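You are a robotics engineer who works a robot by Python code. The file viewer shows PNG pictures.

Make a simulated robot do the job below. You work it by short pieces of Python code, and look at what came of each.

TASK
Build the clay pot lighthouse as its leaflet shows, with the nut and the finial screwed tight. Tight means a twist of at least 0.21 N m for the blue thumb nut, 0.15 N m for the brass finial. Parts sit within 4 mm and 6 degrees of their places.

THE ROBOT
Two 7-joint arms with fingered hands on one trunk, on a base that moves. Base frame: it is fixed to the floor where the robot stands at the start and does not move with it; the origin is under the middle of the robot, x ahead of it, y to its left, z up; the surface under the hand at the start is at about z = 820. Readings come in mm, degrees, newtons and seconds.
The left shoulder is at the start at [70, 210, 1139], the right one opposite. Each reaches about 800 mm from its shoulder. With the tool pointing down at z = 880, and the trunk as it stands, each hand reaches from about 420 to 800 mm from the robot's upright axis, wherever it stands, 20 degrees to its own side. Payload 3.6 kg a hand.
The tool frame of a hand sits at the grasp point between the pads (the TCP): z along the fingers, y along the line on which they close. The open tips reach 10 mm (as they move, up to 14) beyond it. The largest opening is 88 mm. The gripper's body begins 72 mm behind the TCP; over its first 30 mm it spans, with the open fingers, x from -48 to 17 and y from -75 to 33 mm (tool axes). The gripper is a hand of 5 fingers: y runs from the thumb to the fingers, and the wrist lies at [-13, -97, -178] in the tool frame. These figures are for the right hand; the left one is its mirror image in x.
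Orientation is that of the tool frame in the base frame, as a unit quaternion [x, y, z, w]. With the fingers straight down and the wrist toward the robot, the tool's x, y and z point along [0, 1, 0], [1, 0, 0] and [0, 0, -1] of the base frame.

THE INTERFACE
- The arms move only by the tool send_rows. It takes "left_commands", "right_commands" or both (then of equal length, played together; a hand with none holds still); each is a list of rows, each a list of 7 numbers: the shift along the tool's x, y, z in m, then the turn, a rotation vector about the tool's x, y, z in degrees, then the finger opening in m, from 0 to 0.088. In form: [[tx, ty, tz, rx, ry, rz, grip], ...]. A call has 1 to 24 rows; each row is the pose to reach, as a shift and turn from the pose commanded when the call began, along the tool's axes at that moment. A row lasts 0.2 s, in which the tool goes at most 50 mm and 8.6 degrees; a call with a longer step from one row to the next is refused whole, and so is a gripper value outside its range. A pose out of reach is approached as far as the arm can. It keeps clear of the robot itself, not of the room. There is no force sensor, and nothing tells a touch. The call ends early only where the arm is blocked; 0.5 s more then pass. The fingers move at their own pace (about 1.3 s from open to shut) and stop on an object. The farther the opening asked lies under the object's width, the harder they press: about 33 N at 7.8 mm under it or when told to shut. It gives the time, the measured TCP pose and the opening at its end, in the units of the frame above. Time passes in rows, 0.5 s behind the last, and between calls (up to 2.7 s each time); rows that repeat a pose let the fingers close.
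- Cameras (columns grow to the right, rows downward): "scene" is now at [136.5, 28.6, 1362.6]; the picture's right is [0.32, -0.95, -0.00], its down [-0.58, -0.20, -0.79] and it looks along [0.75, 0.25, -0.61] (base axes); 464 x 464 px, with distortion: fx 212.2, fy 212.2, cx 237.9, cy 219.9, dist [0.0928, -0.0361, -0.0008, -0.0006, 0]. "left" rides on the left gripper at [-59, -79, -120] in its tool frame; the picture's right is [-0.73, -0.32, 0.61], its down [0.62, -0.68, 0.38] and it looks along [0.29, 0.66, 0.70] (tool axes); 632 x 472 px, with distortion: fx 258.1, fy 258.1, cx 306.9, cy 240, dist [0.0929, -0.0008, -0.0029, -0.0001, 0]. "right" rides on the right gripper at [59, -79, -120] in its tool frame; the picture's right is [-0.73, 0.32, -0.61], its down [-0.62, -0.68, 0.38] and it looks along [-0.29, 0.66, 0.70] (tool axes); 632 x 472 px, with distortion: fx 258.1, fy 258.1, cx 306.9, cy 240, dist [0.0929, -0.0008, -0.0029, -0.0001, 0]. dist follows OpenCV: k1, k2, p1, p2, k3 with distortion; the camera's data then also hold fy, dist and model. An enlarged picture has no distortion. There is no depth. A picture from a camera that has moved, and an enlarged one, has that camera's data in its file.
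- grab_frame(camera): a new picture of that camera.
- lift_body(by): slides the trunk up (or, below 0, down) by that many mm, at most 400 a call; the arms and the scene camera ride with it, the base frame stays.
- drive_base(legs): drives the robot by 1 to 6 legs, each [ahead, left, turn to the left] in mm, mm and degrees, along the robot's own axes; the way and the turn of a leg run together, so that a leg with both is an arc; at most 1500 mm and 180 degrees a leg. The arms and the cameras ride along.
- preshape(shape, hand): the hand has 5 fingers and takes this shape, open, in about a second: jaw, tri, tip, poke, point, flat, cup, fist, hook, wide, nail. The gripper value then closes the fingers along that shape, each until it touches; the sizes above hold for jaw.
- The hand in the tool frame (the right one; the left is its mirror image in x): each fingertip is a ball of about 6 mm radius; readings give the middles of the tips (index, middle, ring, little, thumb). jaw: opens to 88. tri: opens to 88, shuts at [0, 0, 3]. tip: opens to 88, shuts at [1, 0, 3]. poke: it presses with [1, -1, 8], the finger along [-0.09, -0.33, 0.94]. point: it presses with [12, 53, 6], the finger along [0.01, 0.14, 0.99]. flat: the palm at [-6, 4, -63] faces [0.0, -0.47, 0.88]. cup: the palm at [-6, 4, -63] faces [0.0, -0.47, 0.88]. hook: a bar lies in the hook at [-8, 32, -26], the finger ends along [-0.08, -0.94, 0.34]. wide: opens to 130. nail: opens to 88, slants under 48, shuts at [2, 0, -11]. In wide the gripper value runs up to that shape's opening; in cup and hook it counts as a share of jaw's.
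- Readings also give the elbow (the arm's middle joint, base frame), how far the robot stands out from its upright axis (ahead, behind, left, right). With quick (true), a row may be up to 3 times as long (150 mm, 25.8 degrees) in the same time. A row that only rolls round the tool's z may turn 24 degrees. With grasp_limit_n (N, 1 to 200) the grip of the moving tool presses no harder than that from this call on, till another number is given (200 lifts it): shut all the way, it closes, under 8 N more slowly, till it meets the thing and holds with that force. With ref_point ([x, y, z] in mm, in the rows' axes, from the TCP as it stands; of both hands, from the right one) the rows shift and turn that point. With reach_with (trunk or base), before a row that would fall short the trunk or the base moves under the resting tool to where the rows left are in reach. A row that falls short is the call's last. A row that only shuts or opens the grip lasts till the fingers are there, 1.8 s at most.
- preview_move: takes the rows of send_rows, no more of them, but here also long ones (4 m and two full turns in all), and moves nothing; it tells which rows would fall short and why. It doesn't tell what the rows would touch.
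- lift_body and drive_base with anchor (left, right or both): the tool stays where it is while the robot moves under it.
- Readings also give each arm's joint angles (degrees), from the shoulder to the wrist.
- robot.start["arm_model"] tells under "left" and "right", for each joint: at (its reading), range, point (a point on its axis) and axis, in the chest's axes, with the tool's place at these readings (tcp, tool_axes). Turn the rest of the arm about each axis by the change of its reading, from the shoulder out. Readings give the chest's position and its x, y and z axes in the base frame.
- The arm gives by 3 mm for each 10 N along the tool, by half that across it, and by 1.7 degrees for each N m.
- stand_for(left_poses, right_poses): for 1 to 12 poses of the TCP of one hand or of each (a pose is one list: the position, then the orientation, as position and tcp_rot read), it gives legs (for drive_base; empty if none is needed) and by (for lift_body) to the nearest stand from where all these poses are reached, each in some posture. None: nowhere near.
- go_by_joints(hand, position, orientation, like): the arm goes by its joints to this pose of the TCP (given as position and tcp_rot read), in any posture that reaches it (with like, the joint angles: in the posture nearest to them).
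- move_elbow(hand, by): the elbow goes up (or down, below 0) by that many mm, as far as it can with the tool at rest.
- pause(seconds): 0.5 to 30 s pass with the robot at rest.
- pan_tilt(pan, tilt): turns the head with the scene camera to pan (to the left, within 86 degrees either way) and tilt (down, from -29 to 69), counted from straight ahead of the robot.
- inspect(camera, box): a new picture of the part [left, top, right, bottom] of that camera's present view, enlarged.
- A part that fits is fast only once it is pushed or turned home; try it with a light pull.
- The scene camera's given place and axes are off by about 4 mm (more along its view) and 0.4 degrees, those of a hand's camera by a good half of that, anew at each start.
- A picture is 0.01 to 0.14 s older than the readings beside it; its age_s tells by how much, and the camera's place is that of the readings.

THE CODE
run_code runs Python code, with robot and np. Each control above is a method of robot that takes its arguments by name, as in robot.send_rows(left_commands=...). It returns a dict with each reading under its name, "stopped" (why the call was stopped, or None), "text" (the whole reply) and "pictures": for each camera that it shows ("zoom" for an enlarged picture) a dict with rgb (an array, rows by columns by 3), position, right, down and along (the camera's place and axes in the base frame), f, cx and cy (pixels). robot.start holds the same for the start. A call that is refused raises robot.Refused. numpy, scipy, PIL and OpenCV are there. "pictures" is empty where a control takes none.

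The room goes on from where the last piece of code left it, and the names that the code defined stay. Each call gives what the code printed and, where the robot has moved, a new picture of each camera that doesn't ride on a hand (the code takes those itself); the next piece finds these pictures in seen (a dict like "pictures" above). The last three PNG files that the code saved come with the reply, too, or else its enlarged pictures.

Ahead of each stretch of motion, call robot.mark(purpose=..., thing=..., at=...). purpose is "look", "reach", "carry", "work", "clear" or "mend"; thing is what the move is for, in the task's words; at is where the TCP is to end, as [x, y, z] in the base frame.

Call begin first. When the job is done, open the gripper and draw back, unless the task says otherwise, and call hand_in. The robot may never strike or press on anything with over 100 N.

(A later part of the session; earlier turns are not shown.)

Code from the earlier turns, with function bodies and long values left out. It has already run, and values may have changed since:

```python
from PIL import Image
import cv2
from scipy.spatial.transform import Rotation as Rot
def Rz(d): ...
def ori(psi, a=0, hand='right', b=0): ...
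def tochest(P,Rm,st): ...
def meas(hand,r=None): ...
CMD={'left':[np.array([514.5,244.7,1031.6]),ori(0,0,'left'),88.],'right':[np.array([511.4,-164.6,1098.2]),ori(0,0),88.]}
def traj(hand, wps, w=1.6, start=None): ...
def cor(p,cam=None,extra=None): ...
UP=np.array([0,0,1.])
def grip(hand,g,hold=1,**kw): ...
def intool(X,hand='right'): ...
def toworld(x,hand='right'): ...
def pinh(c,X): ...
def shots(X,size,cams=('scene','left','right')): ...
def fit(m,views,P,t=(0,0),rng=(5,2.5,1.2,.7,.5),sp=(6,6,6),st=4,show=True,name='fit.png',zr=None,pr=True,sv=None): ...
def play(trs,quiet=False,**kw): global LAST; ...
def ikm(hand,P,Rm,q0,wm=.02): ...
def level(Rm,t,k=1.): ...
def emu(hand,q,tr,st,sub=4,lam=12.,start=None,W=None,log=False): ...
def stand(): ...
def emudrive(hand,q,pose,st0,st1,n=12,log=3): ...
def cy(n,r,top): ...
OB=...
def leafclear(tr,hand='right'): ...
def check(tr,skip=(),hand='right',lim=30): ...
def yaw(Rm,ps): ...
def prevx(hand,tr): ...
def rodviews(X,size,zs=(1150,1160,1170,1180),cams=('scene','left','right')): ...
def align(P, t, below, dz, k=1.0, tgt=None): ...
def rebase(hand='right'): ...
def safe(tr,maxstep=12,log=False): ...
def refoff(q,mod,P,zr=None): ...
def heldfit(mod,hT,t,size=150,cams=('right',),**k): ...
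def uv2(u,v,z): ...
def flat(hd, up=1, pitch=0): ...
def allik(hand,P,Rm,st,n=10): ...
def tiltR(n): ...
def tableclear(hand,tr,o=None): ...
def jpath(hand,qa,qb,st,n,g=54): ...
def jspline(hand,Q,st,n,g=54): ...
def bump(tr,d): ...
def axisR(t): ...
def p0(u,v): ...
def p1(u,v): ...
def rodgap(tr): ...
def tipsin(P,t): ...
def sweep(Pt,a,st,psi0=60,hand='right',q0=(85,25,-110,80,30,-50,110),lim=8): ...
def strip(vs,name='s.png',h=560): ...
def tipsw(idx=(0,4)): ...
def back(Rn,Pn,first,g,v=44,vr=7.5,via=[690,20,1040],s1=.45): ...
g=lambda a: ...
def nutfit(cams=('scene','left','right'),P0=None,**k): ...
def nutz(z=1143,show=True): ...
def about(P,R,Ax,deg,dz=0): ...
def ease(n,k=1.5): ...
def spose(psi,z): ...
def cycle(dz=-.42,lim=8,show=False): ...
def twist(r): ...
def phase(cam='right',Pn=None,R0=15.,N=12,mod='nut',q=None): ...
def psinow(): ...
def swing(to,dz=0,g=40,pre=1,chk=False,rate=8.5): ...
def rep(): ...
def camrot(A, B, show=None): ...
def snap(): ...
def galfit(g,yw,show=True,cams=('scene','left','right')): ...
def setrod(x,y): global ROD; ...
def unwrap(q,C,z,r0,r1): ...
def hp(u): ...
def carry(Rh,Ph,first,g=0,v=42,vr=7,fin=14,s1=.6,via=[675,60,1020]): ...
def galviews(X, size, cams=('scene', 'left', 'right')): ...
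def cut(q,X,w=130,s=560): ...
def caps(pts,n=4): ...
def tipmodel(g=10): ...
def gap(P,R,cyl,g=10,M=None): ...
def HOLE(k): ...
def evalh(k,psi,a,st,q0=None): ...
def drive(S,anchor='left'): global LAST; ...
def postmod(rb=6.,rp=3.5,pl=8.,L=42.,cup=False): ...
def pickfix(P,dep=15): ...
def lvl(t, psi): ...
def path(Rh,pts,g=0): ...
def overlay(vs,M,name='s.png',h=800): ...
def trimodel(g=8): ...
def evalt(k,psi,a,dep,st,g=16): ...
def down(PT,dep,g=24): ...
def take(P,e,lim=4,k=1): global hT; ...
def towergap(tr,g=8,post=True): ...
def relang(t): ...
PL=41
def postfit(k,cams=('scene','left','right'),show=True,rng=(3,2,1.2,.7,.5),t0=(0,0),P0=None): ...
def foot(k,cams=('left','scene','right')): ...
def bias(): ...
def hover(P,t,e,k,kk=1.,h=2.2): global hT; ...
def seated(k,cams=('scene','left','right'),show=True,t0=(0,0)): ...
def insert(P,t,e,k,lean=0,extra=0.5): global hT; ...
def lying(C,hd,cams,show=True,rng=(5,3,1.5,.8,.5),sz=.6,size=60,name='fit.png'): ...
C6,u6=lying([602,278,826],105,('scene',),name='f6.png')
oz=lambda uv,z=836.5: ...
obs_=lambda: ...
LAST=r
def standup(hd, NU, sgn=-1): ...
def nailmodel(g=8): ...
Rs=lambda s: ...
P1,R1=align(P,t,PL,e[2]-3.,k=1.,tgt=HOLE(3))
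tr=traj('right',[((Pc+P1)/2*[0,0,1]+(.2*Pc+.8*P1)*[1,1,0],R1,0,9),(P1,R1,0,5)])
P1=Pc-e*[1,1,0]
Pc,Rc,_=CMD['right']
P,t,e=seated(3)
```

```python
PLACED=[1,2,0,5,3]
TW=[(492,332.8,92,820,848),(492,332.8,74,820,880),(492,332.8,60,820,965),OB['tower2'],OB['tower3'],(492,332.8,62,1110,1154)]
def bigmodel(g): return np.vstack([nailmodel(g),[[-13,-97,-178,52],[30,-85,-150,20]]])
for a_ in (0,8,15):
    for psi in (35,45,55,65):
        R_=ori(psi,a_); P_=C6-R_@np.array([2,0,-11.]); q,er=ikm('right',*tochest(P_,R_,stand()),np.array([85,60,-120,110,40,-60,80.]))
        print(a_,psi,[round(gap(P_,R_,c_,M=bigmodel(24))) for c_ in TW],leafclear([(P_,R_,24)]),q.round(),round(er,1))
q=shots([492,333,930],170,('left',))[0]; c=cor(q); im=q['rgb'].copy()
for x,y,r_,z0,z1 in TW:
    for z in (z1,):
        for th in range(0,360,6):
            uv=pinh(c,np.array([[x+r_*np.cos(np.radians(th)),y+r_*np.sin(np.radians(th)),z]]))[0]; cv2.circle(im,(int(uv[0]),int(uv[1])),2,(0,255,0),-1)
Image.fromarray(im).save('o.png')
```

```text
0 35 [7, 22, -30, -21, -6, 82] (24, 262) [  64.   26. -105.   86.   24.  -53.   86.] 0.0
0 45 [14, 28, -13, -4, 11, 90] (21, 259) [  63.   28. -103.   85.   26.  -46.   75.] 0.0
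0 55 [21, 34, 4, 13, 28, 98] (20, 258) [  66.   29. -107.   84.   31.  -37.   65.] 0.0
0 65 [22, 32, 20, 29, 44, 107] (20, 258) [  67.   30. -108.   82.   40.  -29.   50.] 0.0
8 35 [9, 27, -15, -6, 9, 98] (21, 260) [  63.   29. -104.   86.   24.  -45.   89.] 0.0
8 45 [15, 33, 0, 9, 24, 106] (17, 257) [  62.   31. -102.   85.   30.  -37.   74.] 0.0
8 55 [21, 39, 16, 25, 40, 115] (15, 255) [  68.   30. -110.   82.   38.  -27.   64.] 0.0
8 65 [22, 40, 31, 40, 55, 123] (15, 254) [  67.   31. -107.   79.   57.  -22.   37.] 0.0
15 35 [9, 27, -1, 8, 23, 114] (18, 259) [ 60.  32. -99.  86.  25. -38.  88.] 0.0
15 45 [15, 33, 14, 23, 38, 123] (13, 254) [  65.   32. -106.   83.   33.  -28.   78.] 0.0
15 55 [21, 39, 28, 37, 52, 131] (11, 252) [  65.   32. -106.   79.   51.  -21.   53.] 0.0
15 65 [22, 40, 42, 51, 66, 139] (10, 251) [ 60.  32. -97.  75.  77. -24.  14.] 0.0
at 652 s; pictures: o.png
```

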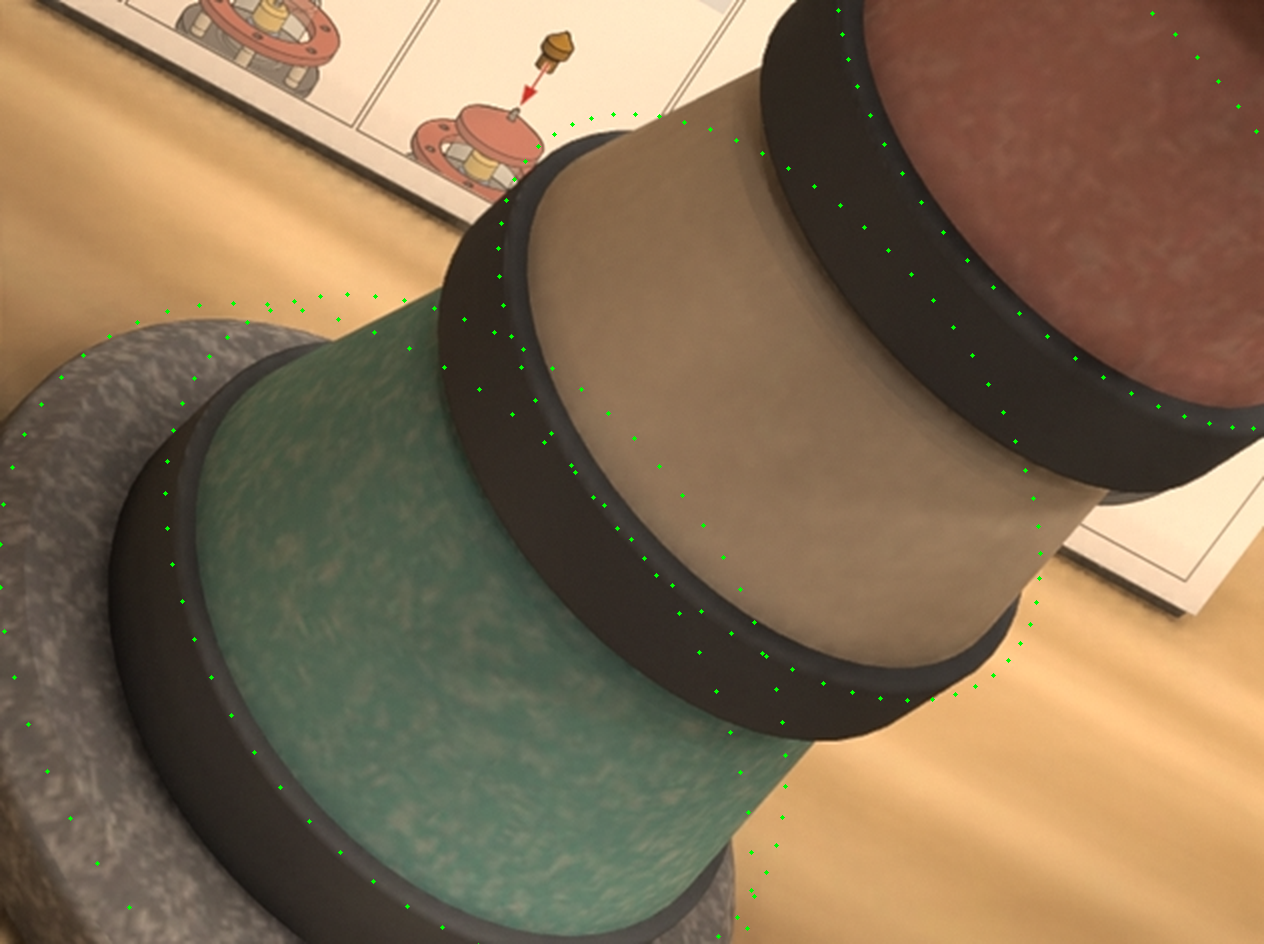

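```python
Rp=ori(48,13); NP0=np.array([1.5,-.5,-11.]); Pp=C6-Rp@NP0
Ph,Rc,_=CMD['right']; zd=Rc[:,2]
rv=Rot.from_matrix(Rp@Rc.T).as_rotvec(); Rs=lambda s:Rot.from_rotvec(rv*s).as_matrix()@Rc
wps=[(Ph-26*zd+3*UP,Rc,24,10),(Ph-34*zd+[30,-25,5],Rs(.05),26,24),([570,190,1080],Rs(.45),28,36,8),([612,225,940],Rs(.92),28,36,8),(Pp+[6,-12,45],Rp,28,26,8),(Pp+[0,0,20],Rp,28,12)]
trA=traj('right',wps,start=[Ph,Rc,24]); print(len(trA))
TW[-1]=(492,332.8,62,1110,1120)
allobs=lambda:TW+[OB['glass'],OB['rod']]+[(*HOLE(k)[:2],6,1119,1154) for k in PLACED]
gaps=lambda tr_,g=24:[min(round(gap(a,b,c_,M=bigmodel(g))) for c_ in allobs()) for a,b,_ in tr_]
print(gaps(trA),leafclear(trA)); oA=emu('right',LAST['right_joint angles'],trA,stand(),log=4); print(max(x[2] for x in oA),max(x[1] for x in oA))
NU6=Rot.from_euler('y',-13,degrees=True).as_matrix()@[1,0,0]; print(NU6, Rp.T@[np.cos(np.radians(138)),np.sin(np.radians(138)),0])
for sgn,hd in [(-1,70),(-1,80),(-1,90),(-1,100),(1,100),(1,110)]:
    Rh=standup(hd,NU6,sgn); Ph4=HOLE(4)+(20.5+9)*UP-Rh@NP0; zd=Rh[:,2]*[1,1,0]
    rv=Rot.from_matrix(Rh@Rp.T).as_rotvec(); Rs=lambda s:Rot.from_rotvec(rv*s).as_matrix()@Rp
    w=[(Pp+[6,-12,45],Rp,0,14),([612,215,960],Rs(.15),0,30,8),([570,200,1110],Rs(.8),0,32,8),(Ph4-28*zd+8*UP,Rh,0,26,8),(Ph4,Rh,0,12)]
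    t_=traj('right',w,start=[Pp,Rp,0]); o=emu('right',oA[-1][0],t_,stand(),start=[Pp+20*UP,Rp,0])
    print(sgn,hd,len(t_),'step %.1f err %.1f'%(max(x[2] for x in o),max(x[1] for x in o)),o[-1][0].round(),min(gaps(t_,8)),[round(gap(Ph4-16.5*UP,Rh,c_,M=nailmodel(22))) for c_ in (OB['gal'],OB['glass'],allobs()[-1])])
```

```text
27
[4, 7, 12, 19, 24, 24, 23, 25, 30, 39, 46, 53, 55, 57, 63, 68, 76, 82, 86, 88, 74, 60, 46, 33, 23, 16, 14] (18, 251)
   [  90.   50. -117.  135.  -61.  -28.   45.] err 0 step 1 [ 559. -161. 1251.]
   [  90.   61. -118.  141.  -64.  -26.   50.] err 0 step 5 [ 538. -217. 1251.]
   [  92.   68. -120.  141.  -44.  -29.   58.] err 0 step 6 [ 520. -247. 1253.]
   [  96.   67. -122.  136.  -17.  -32.   65.] err 0 step 6 [ 522. -245. 1264.]
   [  94.   55. -122.  124.    6.  -36.   77.] err 0 step 6 [ 550. -188. 1262.]
   [  90.   43. -124.  106.   29.  -29.   85.] err 0 step 5 [ 567. -125. 1248.]
   [  79.   32. -122.   90.   32.  -26.   89.] err 0 step 2 [ 563.  -67. 1198.]
   [  77.   30. -121.   88.   31.  -25.   90.] err 0 step 1 [ 560.  -60. 1188.]
7.098497631950366 1.550941950615365e-05
[1.  0.  0.2] [1.  0.  0.2]
-1 70 27 step 10.1 err 0.0 [ 77.  56. -87. 122. -43.  14.  39.] 0 [4, -1, -6]
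-1 80 27 step 8.6 err 0.0 [ 70.  54. -78. 114. -35.  31.  29.] 4 [4, 4, 0]
-1 90 27 step 7.9 err 0.0 [ 70.  50. -76. 106. -30.  45.  22.] 9 [4, 9, 4]
-1 100 28 step 7.1 err 0.0 [ 71.  46. -76.  98. -26.  58.  17.] 12 [4, 12, 8]
1 100 23 step 17.4 err 0.0 [  6.  24. -32. 129. -10. -23. 130.] -2 [-5, 12, 5]
1 110 23 step 16.9 err 0.0 [  6.  23. -26. 126.  36. -19.  90.] -2 [-5, 15, 10]
at 652 s; pictures: none, as the robot has not moved
```

```python
zd=Rc[:,2]; rv=Rot.from_matrix(Rp@Rc.T).as_rotvec(); Rs=lambda s:Rot.from_rotvec(rv*s).as_matrix()@Rc
Pn=Pp+[5,-10,38]
wps=[(Ph-26*zd+3*UP,Rc,24,11),(Ph-34*zd+[30,-25,5],Rs(.05),26,26),([570,190,1080],Rs(.45),28,38,8.3),([612,225,940],Rs(.92),28,38,8.3),(Pn,Rp,28,28,8)]
trA=traj('right',wps,start=[Ph,Rc,24]); print(len(trA),gaps(trA)); safe(trA,12)
robot.mark(purpose='clear',thing='post',at=(Ph-26*zd).tolist())
grip('right',24)
robot.mark(purpose='reach',thing='post',at=Pp.tolist())
r=play({'right':trA}); print(r['right_fingertips'])
s3=seated(3,('scene','left'),show=False)
C6,u6=lying(C6,104,('scene','right'),sz=1.5); print(intool(C6))
```

```text
24 [5, 7, 14, 20, 25, 24, 23, 27, 34, 42, 50, 55, 56, 61, 66, 72, 79, 86, 88, 79, 64, 50, 36, 29]
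emu step 7.2 err 0.0 end [  80.   33. -122.   91.   33.  -25.   89.]
24 rows; every row is in reach
opening 23.4 tips [[1.7, 17.8, -9.7], [-7.6, -2.6, -40.4], [-21.4, -5.8, -46.2], [-31.1, -6.4, -53.0], [1.1, -19.4, -10.9]] pos err [ 0.6  0.7 -0. ]
right t 659.2 pos [601.5 268.3 852.8] err [-2.8 -1.5  0.3] rot err [-0.39, 0.43, 0.09] open 26.1 q [79.9, 32.8, -121.8, 91.1, 33.3, -25.6, 87.3] elb [565.3, -71.7, 1199.6]
stopped: None | chest [99.1, 73.0, 1265.2] base [99.1, 70.2, 30.0]
[[1.6, 19.5, -10.0], [-7.0, -2.3, -38.5], [-20.8, -6.1, -45.8], [-30.0, -6.7, -51.6], [1.4, -19.6, -11.1]]
ref scene [-1.36, -0.73, 0.19]
ref left [0.34, -0.86, -0.57]
fit [463.18, 291.42, 1153.29] tilt [-0.22, -0.03] ['scene 53/69 [0.1 0.  0. ]', 'left 84/109 [-0.1 -0.  -0. ]']
shoulder - hole [-0.1, 0.68, 0.29]
fit [595.56, 298.84, 825.53] tilt [-88.71, -20.21] ['scene 17/41 [-0.5 -0.1 -0.4]', 'right 121/171 [0.1 0.  0.1]']
middle [600.1 278.9 825.9] heading 102.8 rise -1.0
[ 1.8  7.2 28. ]
at 659 s; pictures: scene, fit.png
```

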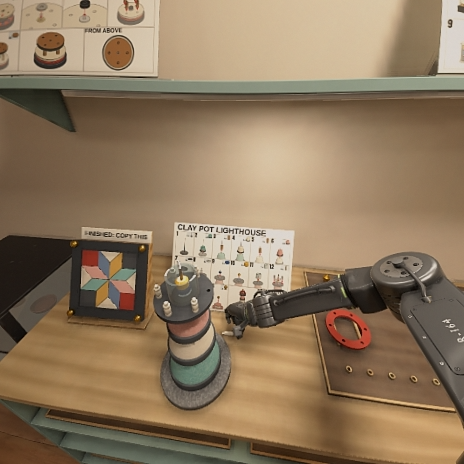

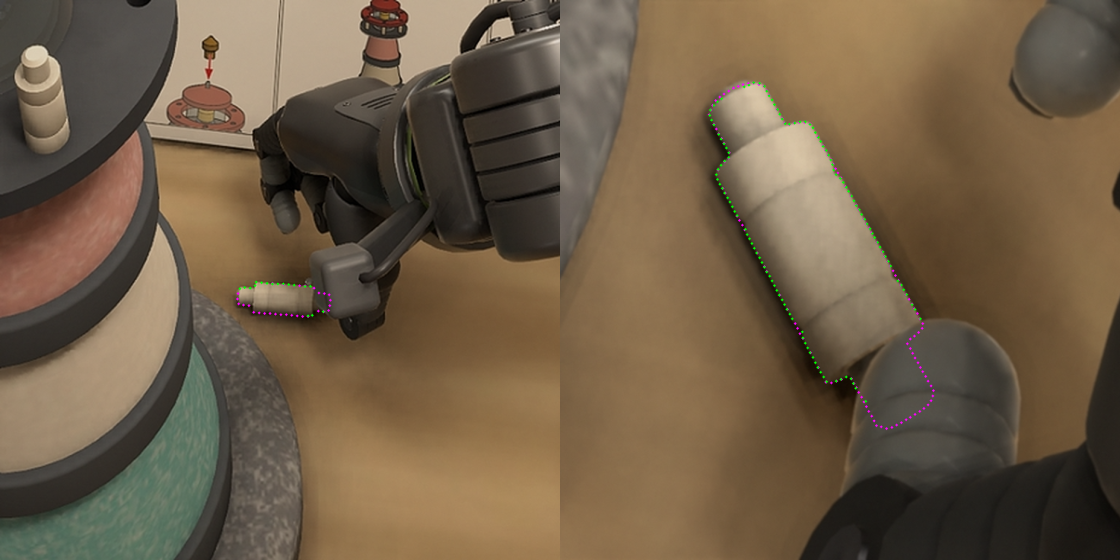

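```python
Pc,Rc,_=CMD['right']; pm,Rm_=meas('right')
Rp=ori(39,14); Pp=C6-Rp@NP0+(Pc-pm)
def bigmodel(g):
    M=nailmodel(g); M[-2,3]=18; return np.vstack([M,[[-13,-97,-178,52],[30,-85,-150,14]]])
tr=traj('right',[(Pp+[1,-2,22],Rp,26,9,4),(Pp+[0,0,12],Rp,26,5)]); print(gaps([(a-(Pc-pm),b,g) for a,b,g in tr]+[(Pp-(Pc-pm),Rp,26)],26))
r=play({'right':tr}); print(r['right_fingertips'],tipsw())
C6,u6=lying(C6,103,('scene','right'),sz=1.5,size=50); print(intool(C6), C6-np.mean(tipsw(),0))
q=shots([560,260,930],120,('scene',))[0]; Image.fromarray(q['rgb']).save('o.png')
```

```text
[28, 21, 14, 10, 9, 8, 8]
right t 660.7 pos [599.8 279.  825.3] err [-2.8 -2.6 -1.2] rot err [-0.22, 0.24, -0.18] open 26.1 q [71.3, 30.8, -114.4, 87.5, 26.2, -33.1, 95.8] elb [556.9, -63.3, 1165.1]
stopped: None | chest [99.0, 72.9, 1265.2] base [99.2, 70.2, 30.0]
[[1.6, 19.5, -10.0], [-7.0, -2.3, -38.5], [-20.8, -6.1, -45.8], [-30.0, -6.7, -51.6], [1.4, -19.6, -11.1]] [array([615.6, 290.6, 835.3]), array([585.4, 265.7, 836.5])]
fit [594.58, 299.27, 826.48] tilt [-88.05, -20.59] ['scene 12/41 [-0.  -0.6 -0.2]', 'right 144/211 [-0.   0.2  0.2]']
middle [599.3 279.3 826.6] heading 103.2 rise -0.4
[ 0.9 -0.2 -1.1] [-1.2  1.2 -9.3]
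at 661 s; pictures: scene, fit.png, o.png
```

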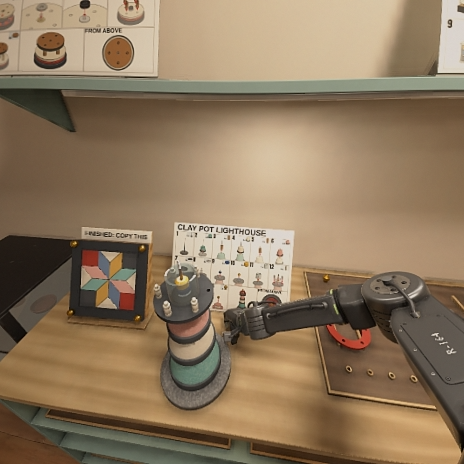

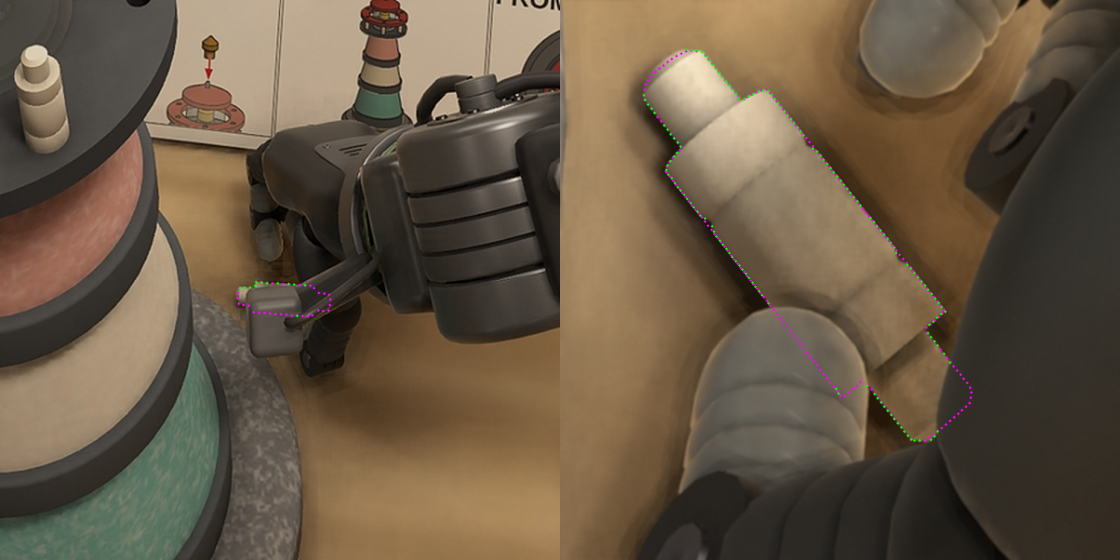

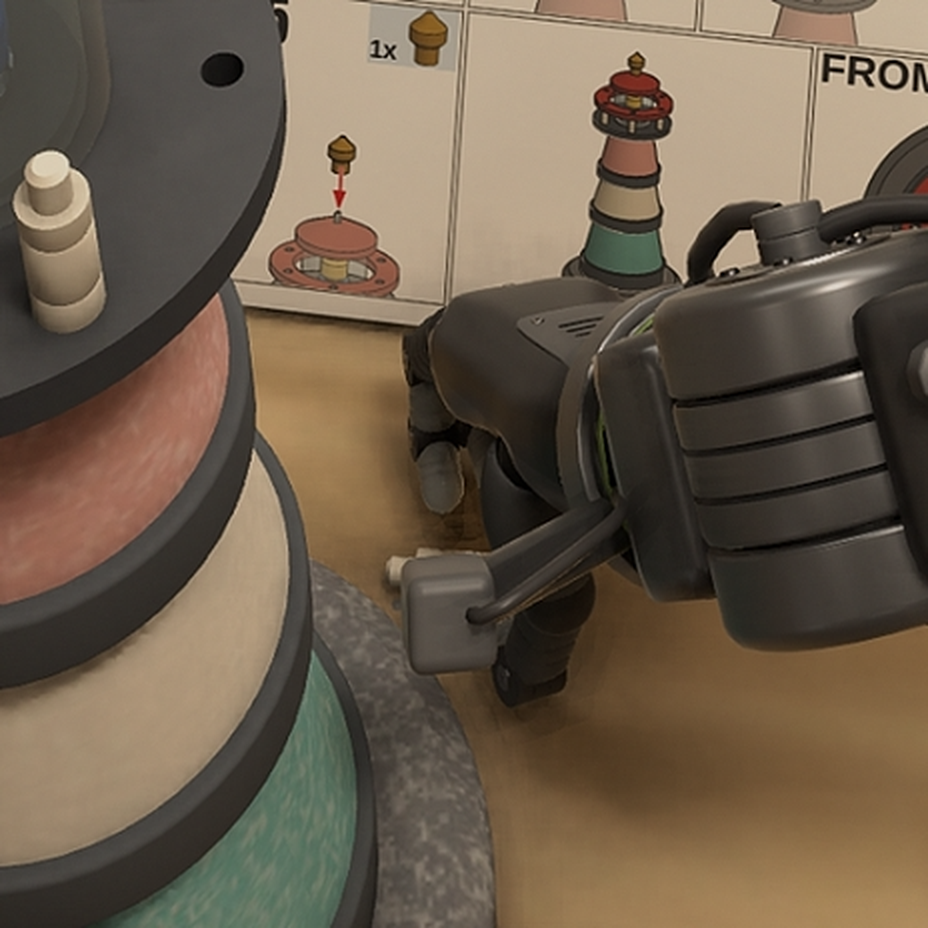

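```python
Pc,Rc,_=CMD['right']; d=C6-np.mean(tipsw(),0); Rp=Rz(-4)@Rc; mid=np.array([1.5,0,-10.5])
P2=Pc+Rc@mid-Rp@mid+d-.9*UP
tr=traj('right',[(P2+4*UP,Rp,26,5,3),(P2,Rp,26,2.5)])
r=play({'right':tr}); print(r['right_fingertips'],tipsw())
r=play({'right':[(P2,Rp,0),(P2,Rp,0),(P2,Rp,0)]},grasp_limit_n=5); print(r['right_fingertips'],tipsw())
Cq,uq=lying(C6,115,('right',),sz=1,size=50,rng=(8,5,3,2,1,.6)); print(intool(Cq),(meas('right')[1].T@uq).round(3).tolist())
```

```text
right t 662.0 pos [598.9 281.6 817. ] err [-2.5 -1.2  0.7] rot err [-0.29, 0.27, -0.04] open 26.1 q [70.1, 29.8, -114.0, 87.4, 23.9, -36.5, 100.7] elb [553.6, -60.3, 1155.0]
stopped: None | chest [99.5, 72.7, 1260.4] base [99.1, 70.2, 30.0]
[[1.6, 19.5, -10.0], [-7.0, -2.3, -38.5], [-20.8, -6.1, -45.8], [-30.0, -6.7, -51.6], [1.4, -19.6, -11.1]] [array([615.4, 292.1, 827. ]), array([583.6, 269.3, 828.2])]
right t 663.2 pos [598.8 281.3 816.7] err [-2.6 -1.5  0.4] rot err [-0.29, 0.27, -0.04] open 8.1 q [70.1, 29.8, -114.0, 87.3, 23.8, -36.5, 100.7] elb [552.0, -59.3, 1153.4]
stopped: None | chest [99.4, 72.6, 1260.4] base [99.1, 70.2, 30.0]
[[2.2, 7.8, -10.6], [-7.0, -2.8, -39.6], [-20.8, -6.1, -45.8], [-30.0, -6.7, -51.6], [2.0, -14.6, -12.1]] [array([605.5, 285.5, 827.5]), array([587.5, 272.2, 829. ])]
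fit [588.06, 296.73, 825.92] tilt [-82.71, -43.35] ['right 114/210 [-0.  -0.  -0.3]']
middle [597.6 278.6 827.1] heading 117.7 rise -3.4
[  1.1  -2.6 -10.5] [0.947, 0.127, 0.295]
at 663 s; pictures: scene, fit.png
```

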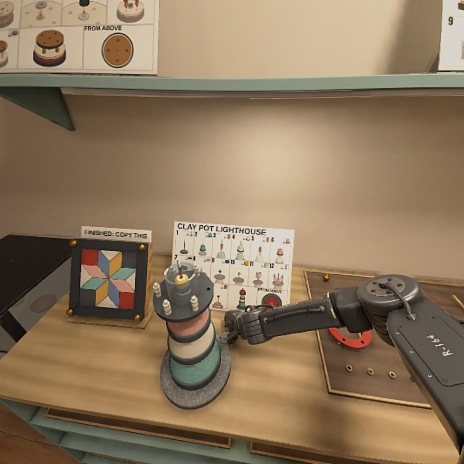

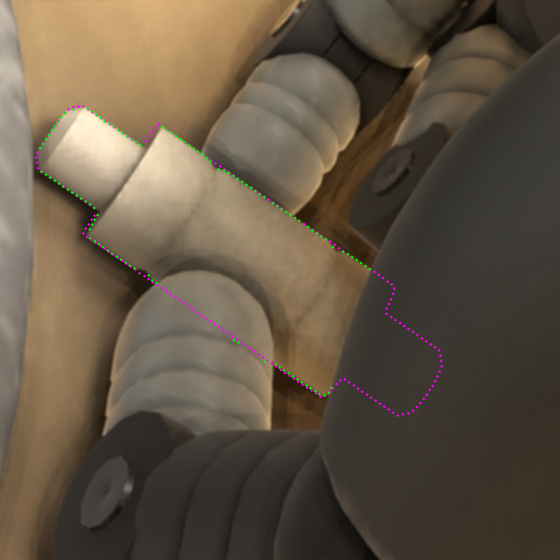

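```python
robot.mark(purpose='carry',thing='post',at=(HOLE(4)+14*UP).tolist())
tr=[(P2+np.array([1,-2,8.])*z/8,Rp,0) for z in (3,9,16,24,32)]
r=play({'right':tr}); print(r['right_fingertips'])
Cq,uq=lying(toworld([1.1,-2.6,-10.5]),119,('right','scene'),sz=3,size=45,rng=(5,3,2,1,.6)); print(intool(Cq),(meas('right')[1].T@uq).round(3).tolist())
```

```text
right t 664.8 pos [603.1 273.5 848.3] err [-2.3 -1.3 -0. ] rot err [-0.29, 0.27, -0.04] open 5.8 q [74.1, 33.2, -113.7, 93.1, 27.5, -38.6, 98.2] elb [558.5, -76.6, 1176.0]
stopped: None | chest [99.5, 72.6, 1260.4] base [99.1, 70.2, 30.0]
[[4.0, 7.0, -10.2], [-7.4, -3.9, -48.2], [-21.5, -5.1, -53.4], [-30.3, -5.4, -57.6], [2.3, -12.7, -12.2]]
fit [591.0, 288.17, 857.77] tilt [-80.7, -47.48] ['right 139/232 [0.1 0.1 0.1]', 'scene 13/45 [-0.6 -0.4 -0.4]']
middle [601.4 270.5 859.1] heading 120.5 rise -3.6
[  1.2  -3.2 -10.8] [0.951, 0.078, 0.3]
at 665 s; pictures: scene, fit.png
```

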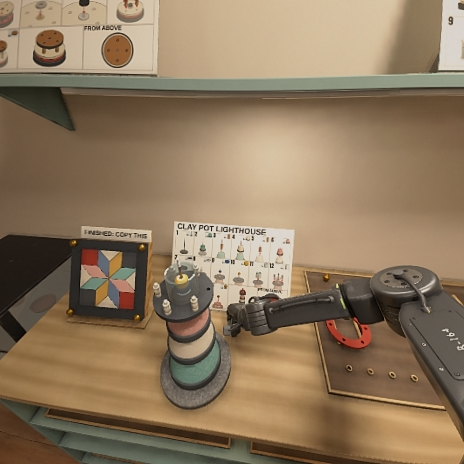

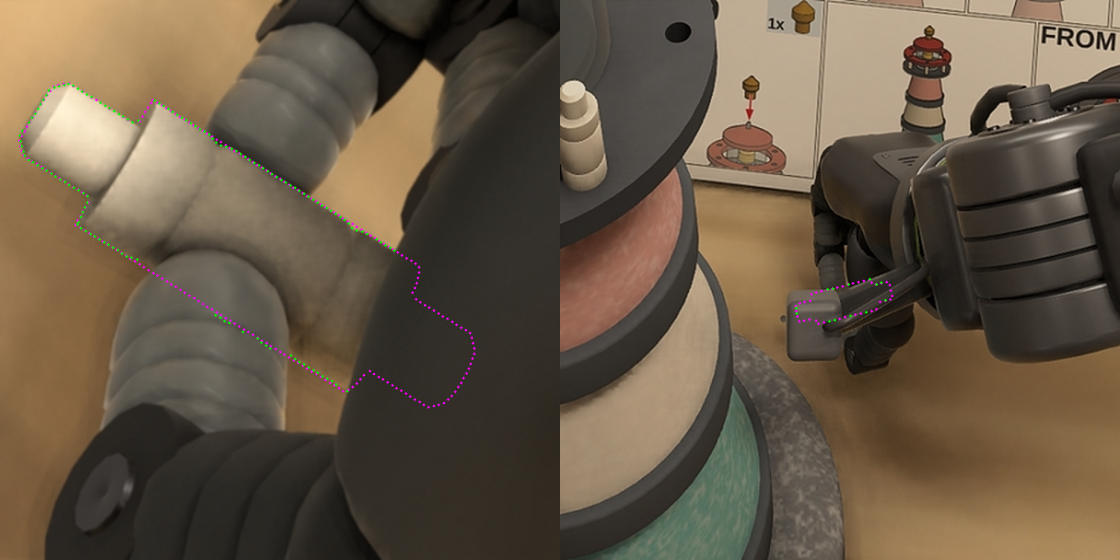

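```python
Cq,uq=lying(Cq,120.5,('right',),sz=3,size=45,rng=(2,1,.6),show=True); NP=intool(Cq); NU=meas('right')[1].T@uq; print(NP,NU.round(3).tolist())
Pc,Rc,_=CMD['right']
Rh=standup(96,NU,-1); Ph4=HOLE(4)+(20.5+9)*UP-Rh@NP; zd=Rh[:,2]*[1,1,0]
rv=Rot.from_matrix(Rh@Rc.T).as_rotvec(); Rs=lambda s:Rot.from_rotvec(rv*s).as_matrix()@Rc
w=[([615,225,920],Rs(.15),0,22,8),([575,200,1100],Rs(.8),0,30,8),(Ph4-26*zd+8*UP,Rh,0,24,8)]
tr=traj('right',w); print(len(tr),gaps(tr,8),leafclear(tr)); safe(tr,14)
```

```text
fit [590.98, 288.24, 858.12] tilt [-79.55, -47.89] ['right 135/231 [-0.  0. -0.]']
middle [601.5 270.7 859.1] heading 121.0 rise -2.9
[  1.2  -3.  -10.8] [0.955, 0.068, 0.288]
24 [22, 41, 62, 81, 91, 88, 84, 83, 81, 79, 77, 79, 78, 76, 76, 76, 76, 76, 69, 53, 39, 30, 28, 28] (27, 257)
emu step 12.6 err 0.0 end [ 58.  47. -55. 106. -46.  62.  35.]
24 rows; every row is in reach
at 665 s; pictures: scene, fit.png
```

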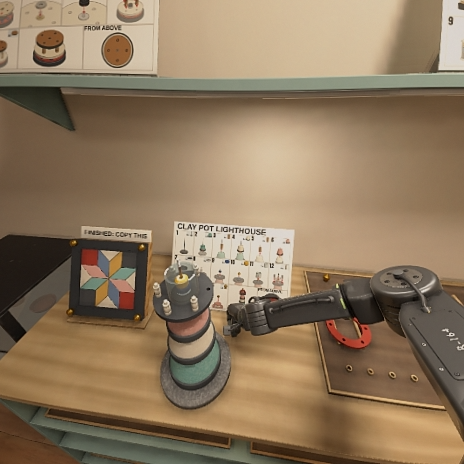

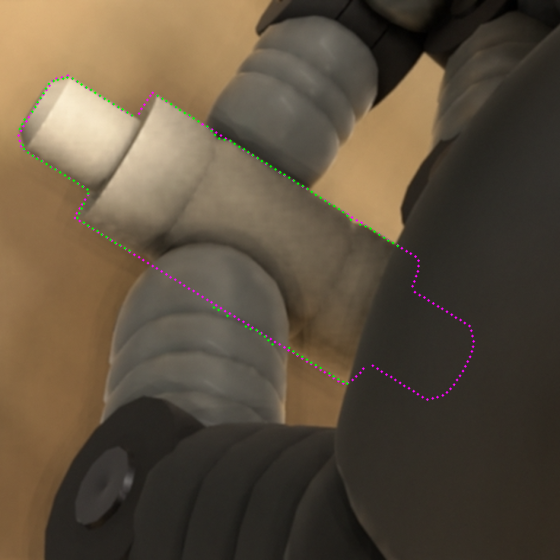

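```python
Pe=Ph4-26*zd+8*UP
o=emu('right',LAST['right_joint angles'],tr,stand(),log=2)
qa=np.array(LAST['right_joint angles']); qe,er=ikm('right',*tochest(Pe,Rh,stand()),np.array([72,50,-80,104,-28,55,20.])); print(qe.round(),er)
T=jspline('right',[qa,qe],stand(),20,g=0); print(np.array([t_[0] for t_ in T[::2]]).round(),gaps(T,8))
for s1,s2,v1,v2 in [(.15,.8,[615,225,920],[575,200,1100]),(.3,.85,[615,215,900],[575,205,1090]),(.2,.65,[612,235,950],[570,225,1090]),(.4,.95,[615,200,900],[570,200,1080]),(.1,.55,[610,240,960],[560,230,1110])]:
    w=[(v1,Rs(s1),0,22,8),(v2,Rs(s2),0,30,8),(Pe,Rh,0,24,8)]
    t_=traj('right',w); o=emu('right',qa,t_,stand()); print(s1,s2,len(t_),'step %.1f err %.1f'%(max(x[2] for x in o),max(x[1] for x in o)),o[-1][0].round(),min(gaps(t_,8)))
```

```text
[  75.   35. -114.   95.   26.  -38.   98.] err 0 step 2 [ 559.  -83. 1179.]
   [  77.   42. -114.  103.   16.  -36.   95.] err 0 step 5 [ 560. -123. 1194.]
   [  79.   50. -114.  110.    7.  -31.   90.] err 0 step 5 [ 554. -164. 1208.]
   [  78.   56. -112.  114.   -6.  -25.   87.] err 0 step 7 [ 544. -192. 1210.]
   [  74.   61. -107.  116.  -20.  -15.   84.] err 0 step 7 [ 532. -217. 1206.]
   [ 63.  65. -92. 116. -35.  -3.  83.] err 0 step 9 [ 516. -240. 1191.]
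   [ 47.  66. -69. 115. -38.  12.  71.] err 0 step 10 [ 498. -254. 1166.]
   [ 41.  65. -58. 113. -35.  26.  57.] err 0 step 7 [ 492. -256. 1158.]
   [ 42.  64. -53. 110. -34.  39.  47.] err 0 step 7 [ 496. -252. 1157.]
   [ 45.  61. -52. 108. -36.  50.  40.] err 0 step 4 [ 506. -237. 1157.]
   [ 51.  55. -53. 108. -41.  56.  38.] err 0 step 3 [ 523. -203. 1153.]
   [ 57.  48. -54. 106. -45.  61.  35.] err 0 step 3 [ 539. -165. 1155.]
   [ 58.  47. -55. 106. -46.  62.  35.] err 0 step 1 [ 541. -158. 1157.]
[ 76.  51. -79. 104. -30.  55.  22.] 8.417221523946328e-06
[[ 605.  284.  858.]
 [ 603.  305.  887.]
 [ 599.  327.  926.]
 [ 591.  343.  972.]
 [ 580.  350. 1019.]
 [ 565.  347. 1064.]
 [ 550.  335. 1100.]
 [ 536.  318. 1125.]
 [ 525.  299. 1142.]
 [ 519.  282. 1150.]] [19, 20, 22, 25, 30, 29, 27, 31, 8, -13, -13, -13, -13, -12, -11, -3, 7, 17, 24, 26]
0.15 0.8 24 step 12.6 err 0.0 [ 58.  47. -55. 106. -46.  62.  35.] 22
0.3 0.85 24 step 14.9 err 0.0 [ 51.  42. -43. 106. -53.  68.  40.] 20
0.2 0.65 23 step 9.1 err 0.0 [ 66.  50. -65. 106. -39.  58.  30.] 21
0.4 0.95 26 step 22.1 err 0.0 [ 47.  39. -38. 106. -57.  72.  43.] 19
0.1 0.55 26 step 6.4 err 0.0 [ 78.  52. -81. 106. -28.  54.  21.] 21
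at 665 s; pictures: none, as the robot has not moved
```

```python
w=[([610,240,960],Rs(.1),0,24,8),([560,230,1110],Rs(.55),0,30,8),(Pe,Rh,0,24,8)]
tr=traj('right',w); print(len(tr),gaps(tr,8)); safe(tr,12)
r=play({'right':tr[:3]}); print(r['right_fingertips'])
Rm_=meas('right')[1]; u=Rm_@NU; tq=Rot.align_vectors([u],[UP])[0].as_rotvec(degrees=True)[:2]
vs=shots(toworld(NP),45,('right',)); Pq,tq=fit('post',vs,toworld(NP)+20.5*u,tq,rng=(3,2,1,.6),st=5); u=axisR(tq)[:,2]; NP2=intool(Pq-20.5*u); print(NP2-NP,(Rm_.T@u).round(3).tolist())
if np.linalg.norm(NP2-NP)<1.0:
    r=play({'right':tr[3:]}); print(r['right_fingertips']); hT=NP-20.5*NU
    P,t,e=postfit(4,rng=(5,3,2,1.2,.7,.5))
```

```text
25 [21, 31, 42, 54, 68, 73, 82, 71, 60, 53, 45, 39, 36, 36, 35, 33, 30, 28, 26, 26, 26, 27, 28, 28, 28]
emu step 6.6 err 0.0 end [ 78.  52. -81. 106. -28.  54.  22.]
25 rows; every row is in reach
right t 666.0 pos [605.8 258.2 897.1] err [-1.6 -1.1 -1. ] rot err [-0.37, 0.28, -0.09] open 5.8 q [79.5, 39.7, -114.6, 102.8, 24.6, -39.2, 95.4] elb [562.3, -105.2, 1207.3]
stopped: None | chest [99.9, 71.7, 1262.4] base [99.1, 70.2, 30.0]
[[4.0, 7.0, -10.2], [-7.4, -3.9, -48.2], [-20.8, -3.6, -54.0], [-30.3, -5.4, -57.6], [2.3, -13.5, -10.9]]
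fit [592.29, 272.36, 905.94] tilt [-76.86, -55.18] ['right 127/229 [ 0.  0. -0.]']
[0.2 1.  0.2] [0.953, 0.072, 0.295]
at 666 s; pictures: scene, fit.png
```

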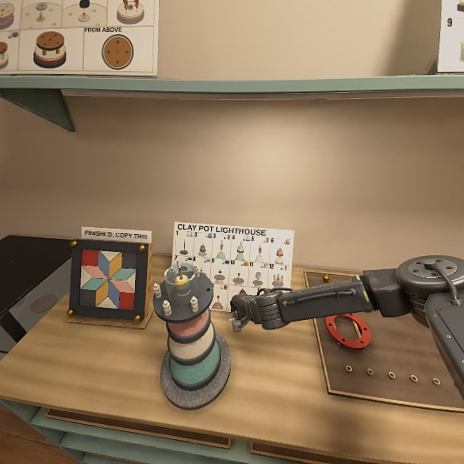

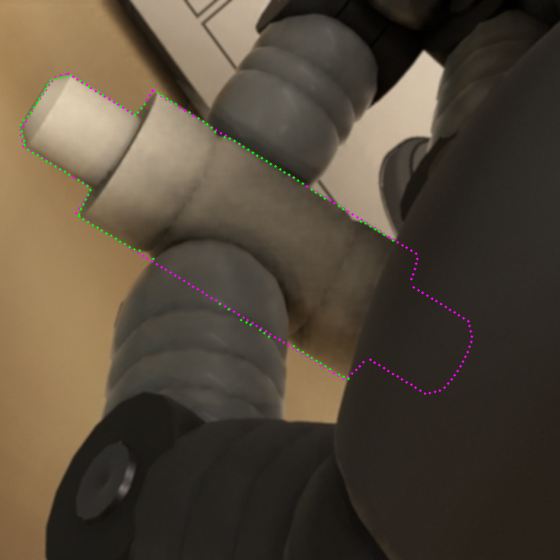

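```python
r=play({'right':tr[3:]}); print(r['right_fingertips']); hT=NP2-20.5*NU
P,t,e=postfit(4,rng=(5,3,2,1.2,.7,.5))
```

```text
right t 670.8 pos [ 512.6  270.8 1154.1] err [-0.1 -1.7 -0.8] rot err [-0.36, 0.46, -0.46] open 5.7 q [73.9, 52.1, -76.9, 105.6, -31.1, 54.3, 23.0] elb [553.6, -168.6, 1212.4]
stopped: None | chest [99.0, 71.6, 1266.6] base [99.1, 70.2, 30.0]
[[4.0, 7.0, -10.2], [-7.4, -3.9, -48.2], [-20.8, -3.6, -54.0], [-30.3, -5.4, -57.6], [2.3, -13.5, -10.9]]
ref scene [-1.33, -0.7, 0.2]
ref left [0.47, -0.92, -0.63]
ref right [-1.13, 1.03, 1.0]
fit [514.58, 263.18, 1177.05] tilt [-3.7, -3.9] ['scene 30/68 [-0. -0. -0.]', 'left 72/117 [-0.  -0.1  0.1]', 'right 73/157 [ 0.1  0.1 -0. ]']
tip - hole [3.01, -26.41, 16.73] in tool [-19.6  -2.5 -14.1] (-77.0, 0.1)
at 671 s; pictures: scene, fit.png
```

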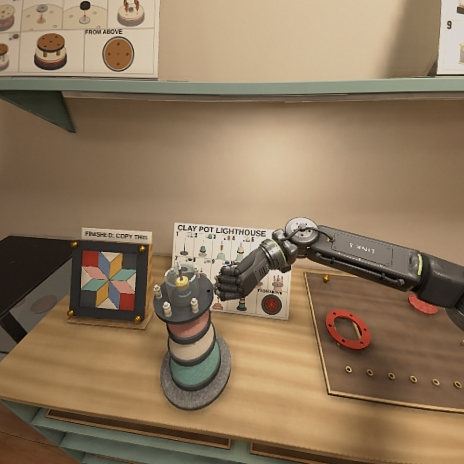

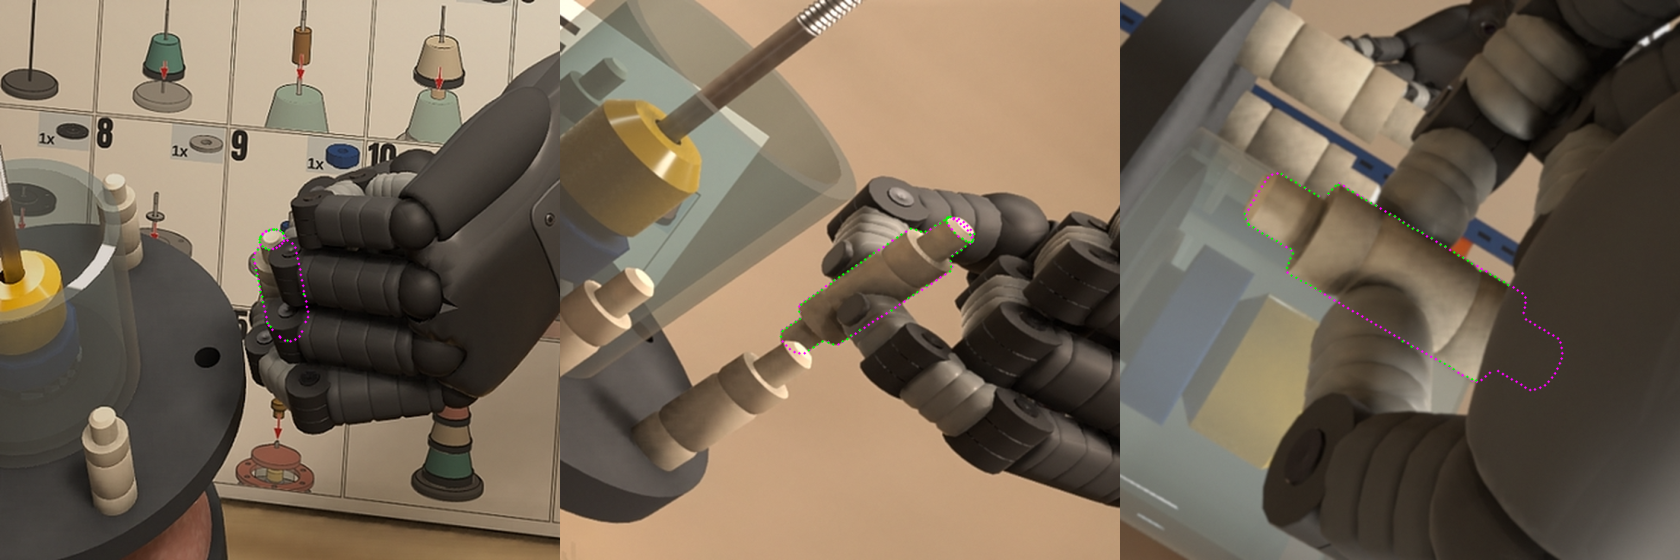

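```python
hT=intool(P); P1,R1=align(P,t,PL,e[2]-3.,k=1.,tgt=HOLE(4)); Pc,Rc,_=CMD['right']
tr=traj('right',[((Pc+P1)/2*[0,0,1]+(.2*Pc+.8*P1)*[1,1,0],R1,0,9),(P1,R1,0,5)]); print(gaps(tr,8))
r=play({'right':tr})
P,t,e=postfit(4)
Image.fromarray(foot(4)).save('foot.png')
```

```text
[26, 21, 15, 13, 11, 11]
right t 672.2 pos [ 511.1  297.7 1142.1] err [ 0.2 -0.   0.1] rot err [-0.01, 0.4, -0.24] open 5.7 q [69.0, 47.3, -75.1, 101.2, -28.0, 53.2, 17.5] elb [555.5, -149.1, 1193.5]
stopped: None | chest [99.0, 71.8, 1266.6] base [99.1, 70.2, 30.0]
ref scene [-1.32, -0.54, 0.09]
ref left [0.47, -0.69, -0.69]
ref right [0.84, 1.18, 1.13]
fit [514.28, 287.06, 1164.55] tilt [0.28, -0.15] ['scene 38/67 [ 0.1 -0.   0. ]', 'left 65/115 [ 0.  0. -0.]', 'right 82/161 [-0.1 -0.   0. ]']
tip - hole [0.02, 0.32, 4.05] in tool [-19.5  -2.  -15.6] (-77.1, 0.1)
at 672 s; pictures: scene, fit.png, foot.png
```

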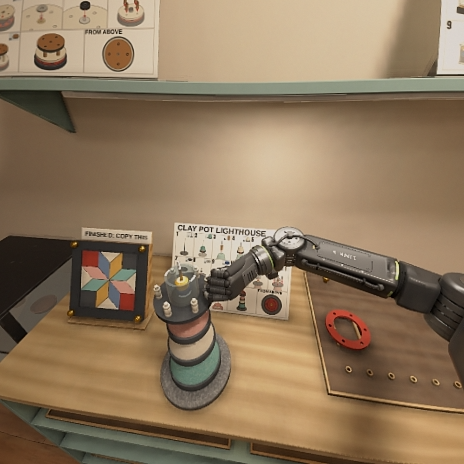

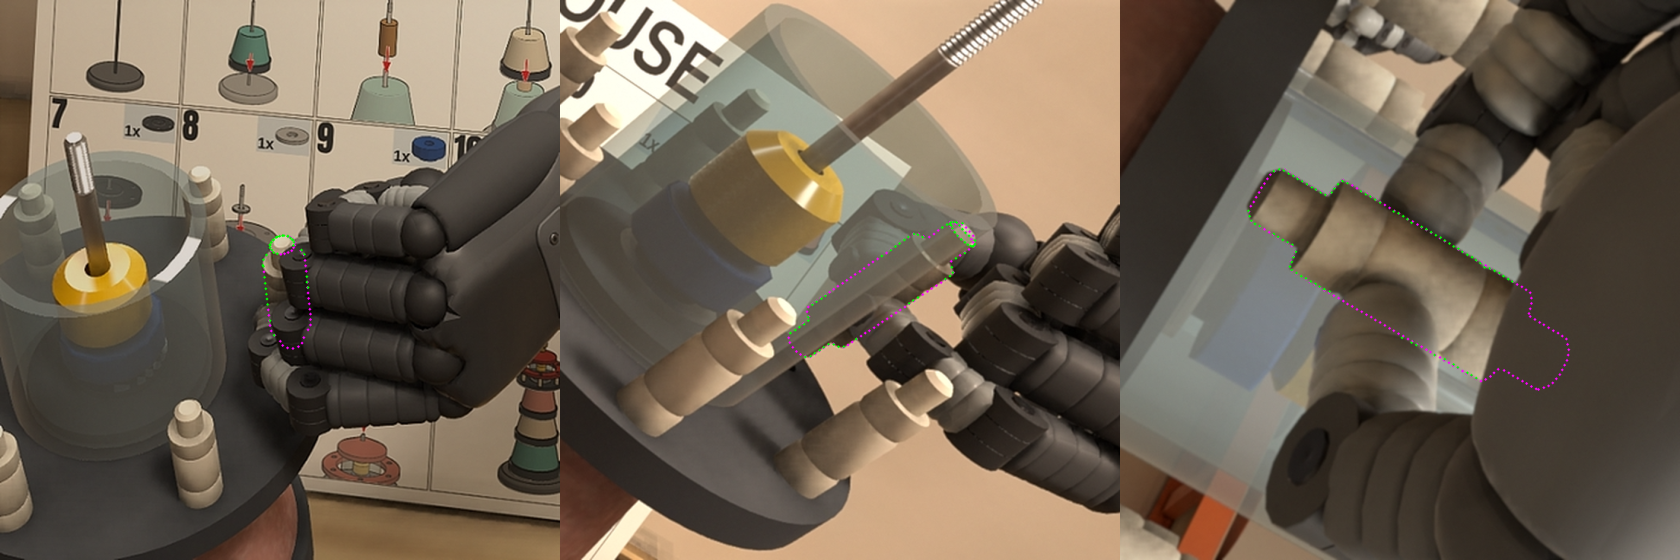

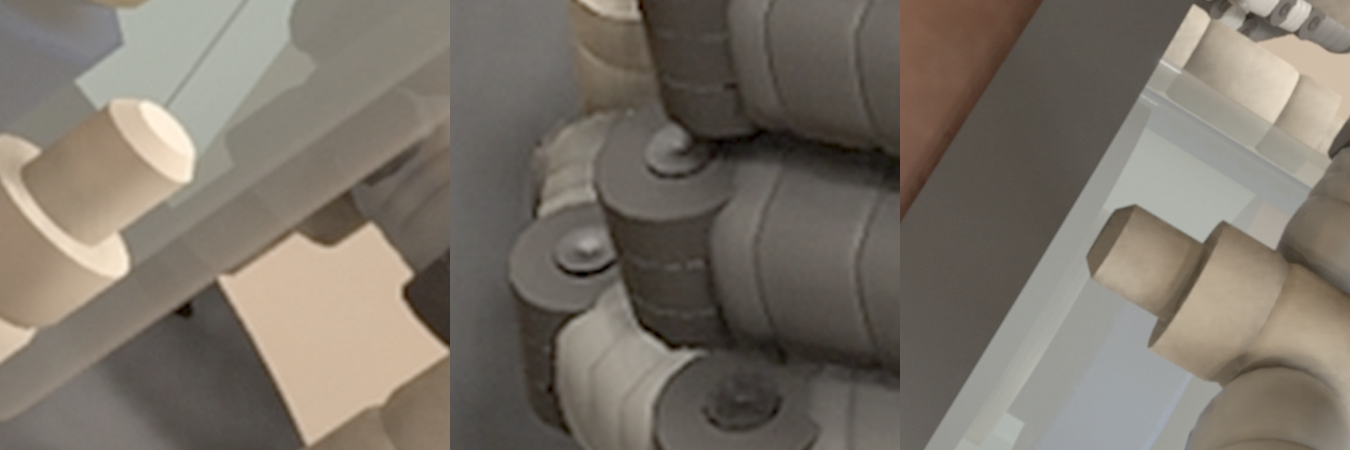

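```python
hT=intool(P); Pc,Rc,_=CMD['right']; P1=Pc-e*[1,1,0]
robot.mark(purpose='work',thing='post',at=(P1-11*UP).tolist())
r=play({'right':traj('right',[(P1-1.5*UP,Rc,0,1.5),(P1-(e[2]+3.)*UP,Rc,0,2.)],w=1.2)})
P,t,e=postfit(4)
if e[2]<-2 and np.hypot(*e[:2])<1.2 and np.hypot(*t)<2.5:
    Pc=CMD['right'][0]; r=play({'right':traj('right',[(Pc-(7.7+e[2])*UP,Rc,0,2.2)],w=1.2)})
    P,t,e=seated(4)
```

```text
right t 673.6 pos [ 510.   296.1 1134.8] err [-0.9 -1.3 -0.2] rot err [-0.01, 0.4, -0.24] open 5.7 q [68.1, 47.1, -75.3, 100.8, -28.2, 53.2, 16.6] elb [553.4, -147.4, 1188.6]
stopped: None | chest [99.0, 71.7, 1266.6] base [99.1, 70.2, 30.0]
ref scene [-1.33, -0.67, 0.2]
ref left [0.48, -0.76, -0.7]
ref right [-0.26, 0.84, 1.63]
fit [514.21, 287.45, 1156.48] tilt [0.32, -0.48] ['scene 42/65 [0.1 0.  0.1]', 'left 52/110 [-0.  -0.  -0.1]', 'right 59/159 [-0. -0.  0.]']
tip - hole [0.19, 0.74, -4.02] in tool [-19.2  -3.3 -13.6] (-77.1, 0.4)
right t 674.5 pos [ 510.4  297.  1131.1] err [-0.5 -0.4 -0.2] rot err [-0.01, 0.4, -0.24] open 5.7 q [67.7, 47.1, -75.3, 100.7, -28.3, 53.2, 16.2] elb [553.0, -148.8, 1189.5]
stopped: None | chest [99.0, 71.7, 1266.6] base [99.1, 70.2, 30.0]
ref scene [-1.34, -0.68, 0.2]
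ref left [0.46, -0.75, -0.68]
ref right [-0.5, 0.47, 0.99]
fit [514.25, 287.32, 1153.29] tilt [0.13, -0.42] ['scene 40/65 [ 0. -0.  0.]', 'left 39/101 [-0. -0. -0.]', 'right 48/139 [ 0.  0. -0.]']
shoulder - hole [0.14, 0.45, 0.29]
at 674 s; pictures: scene, fit.png
```

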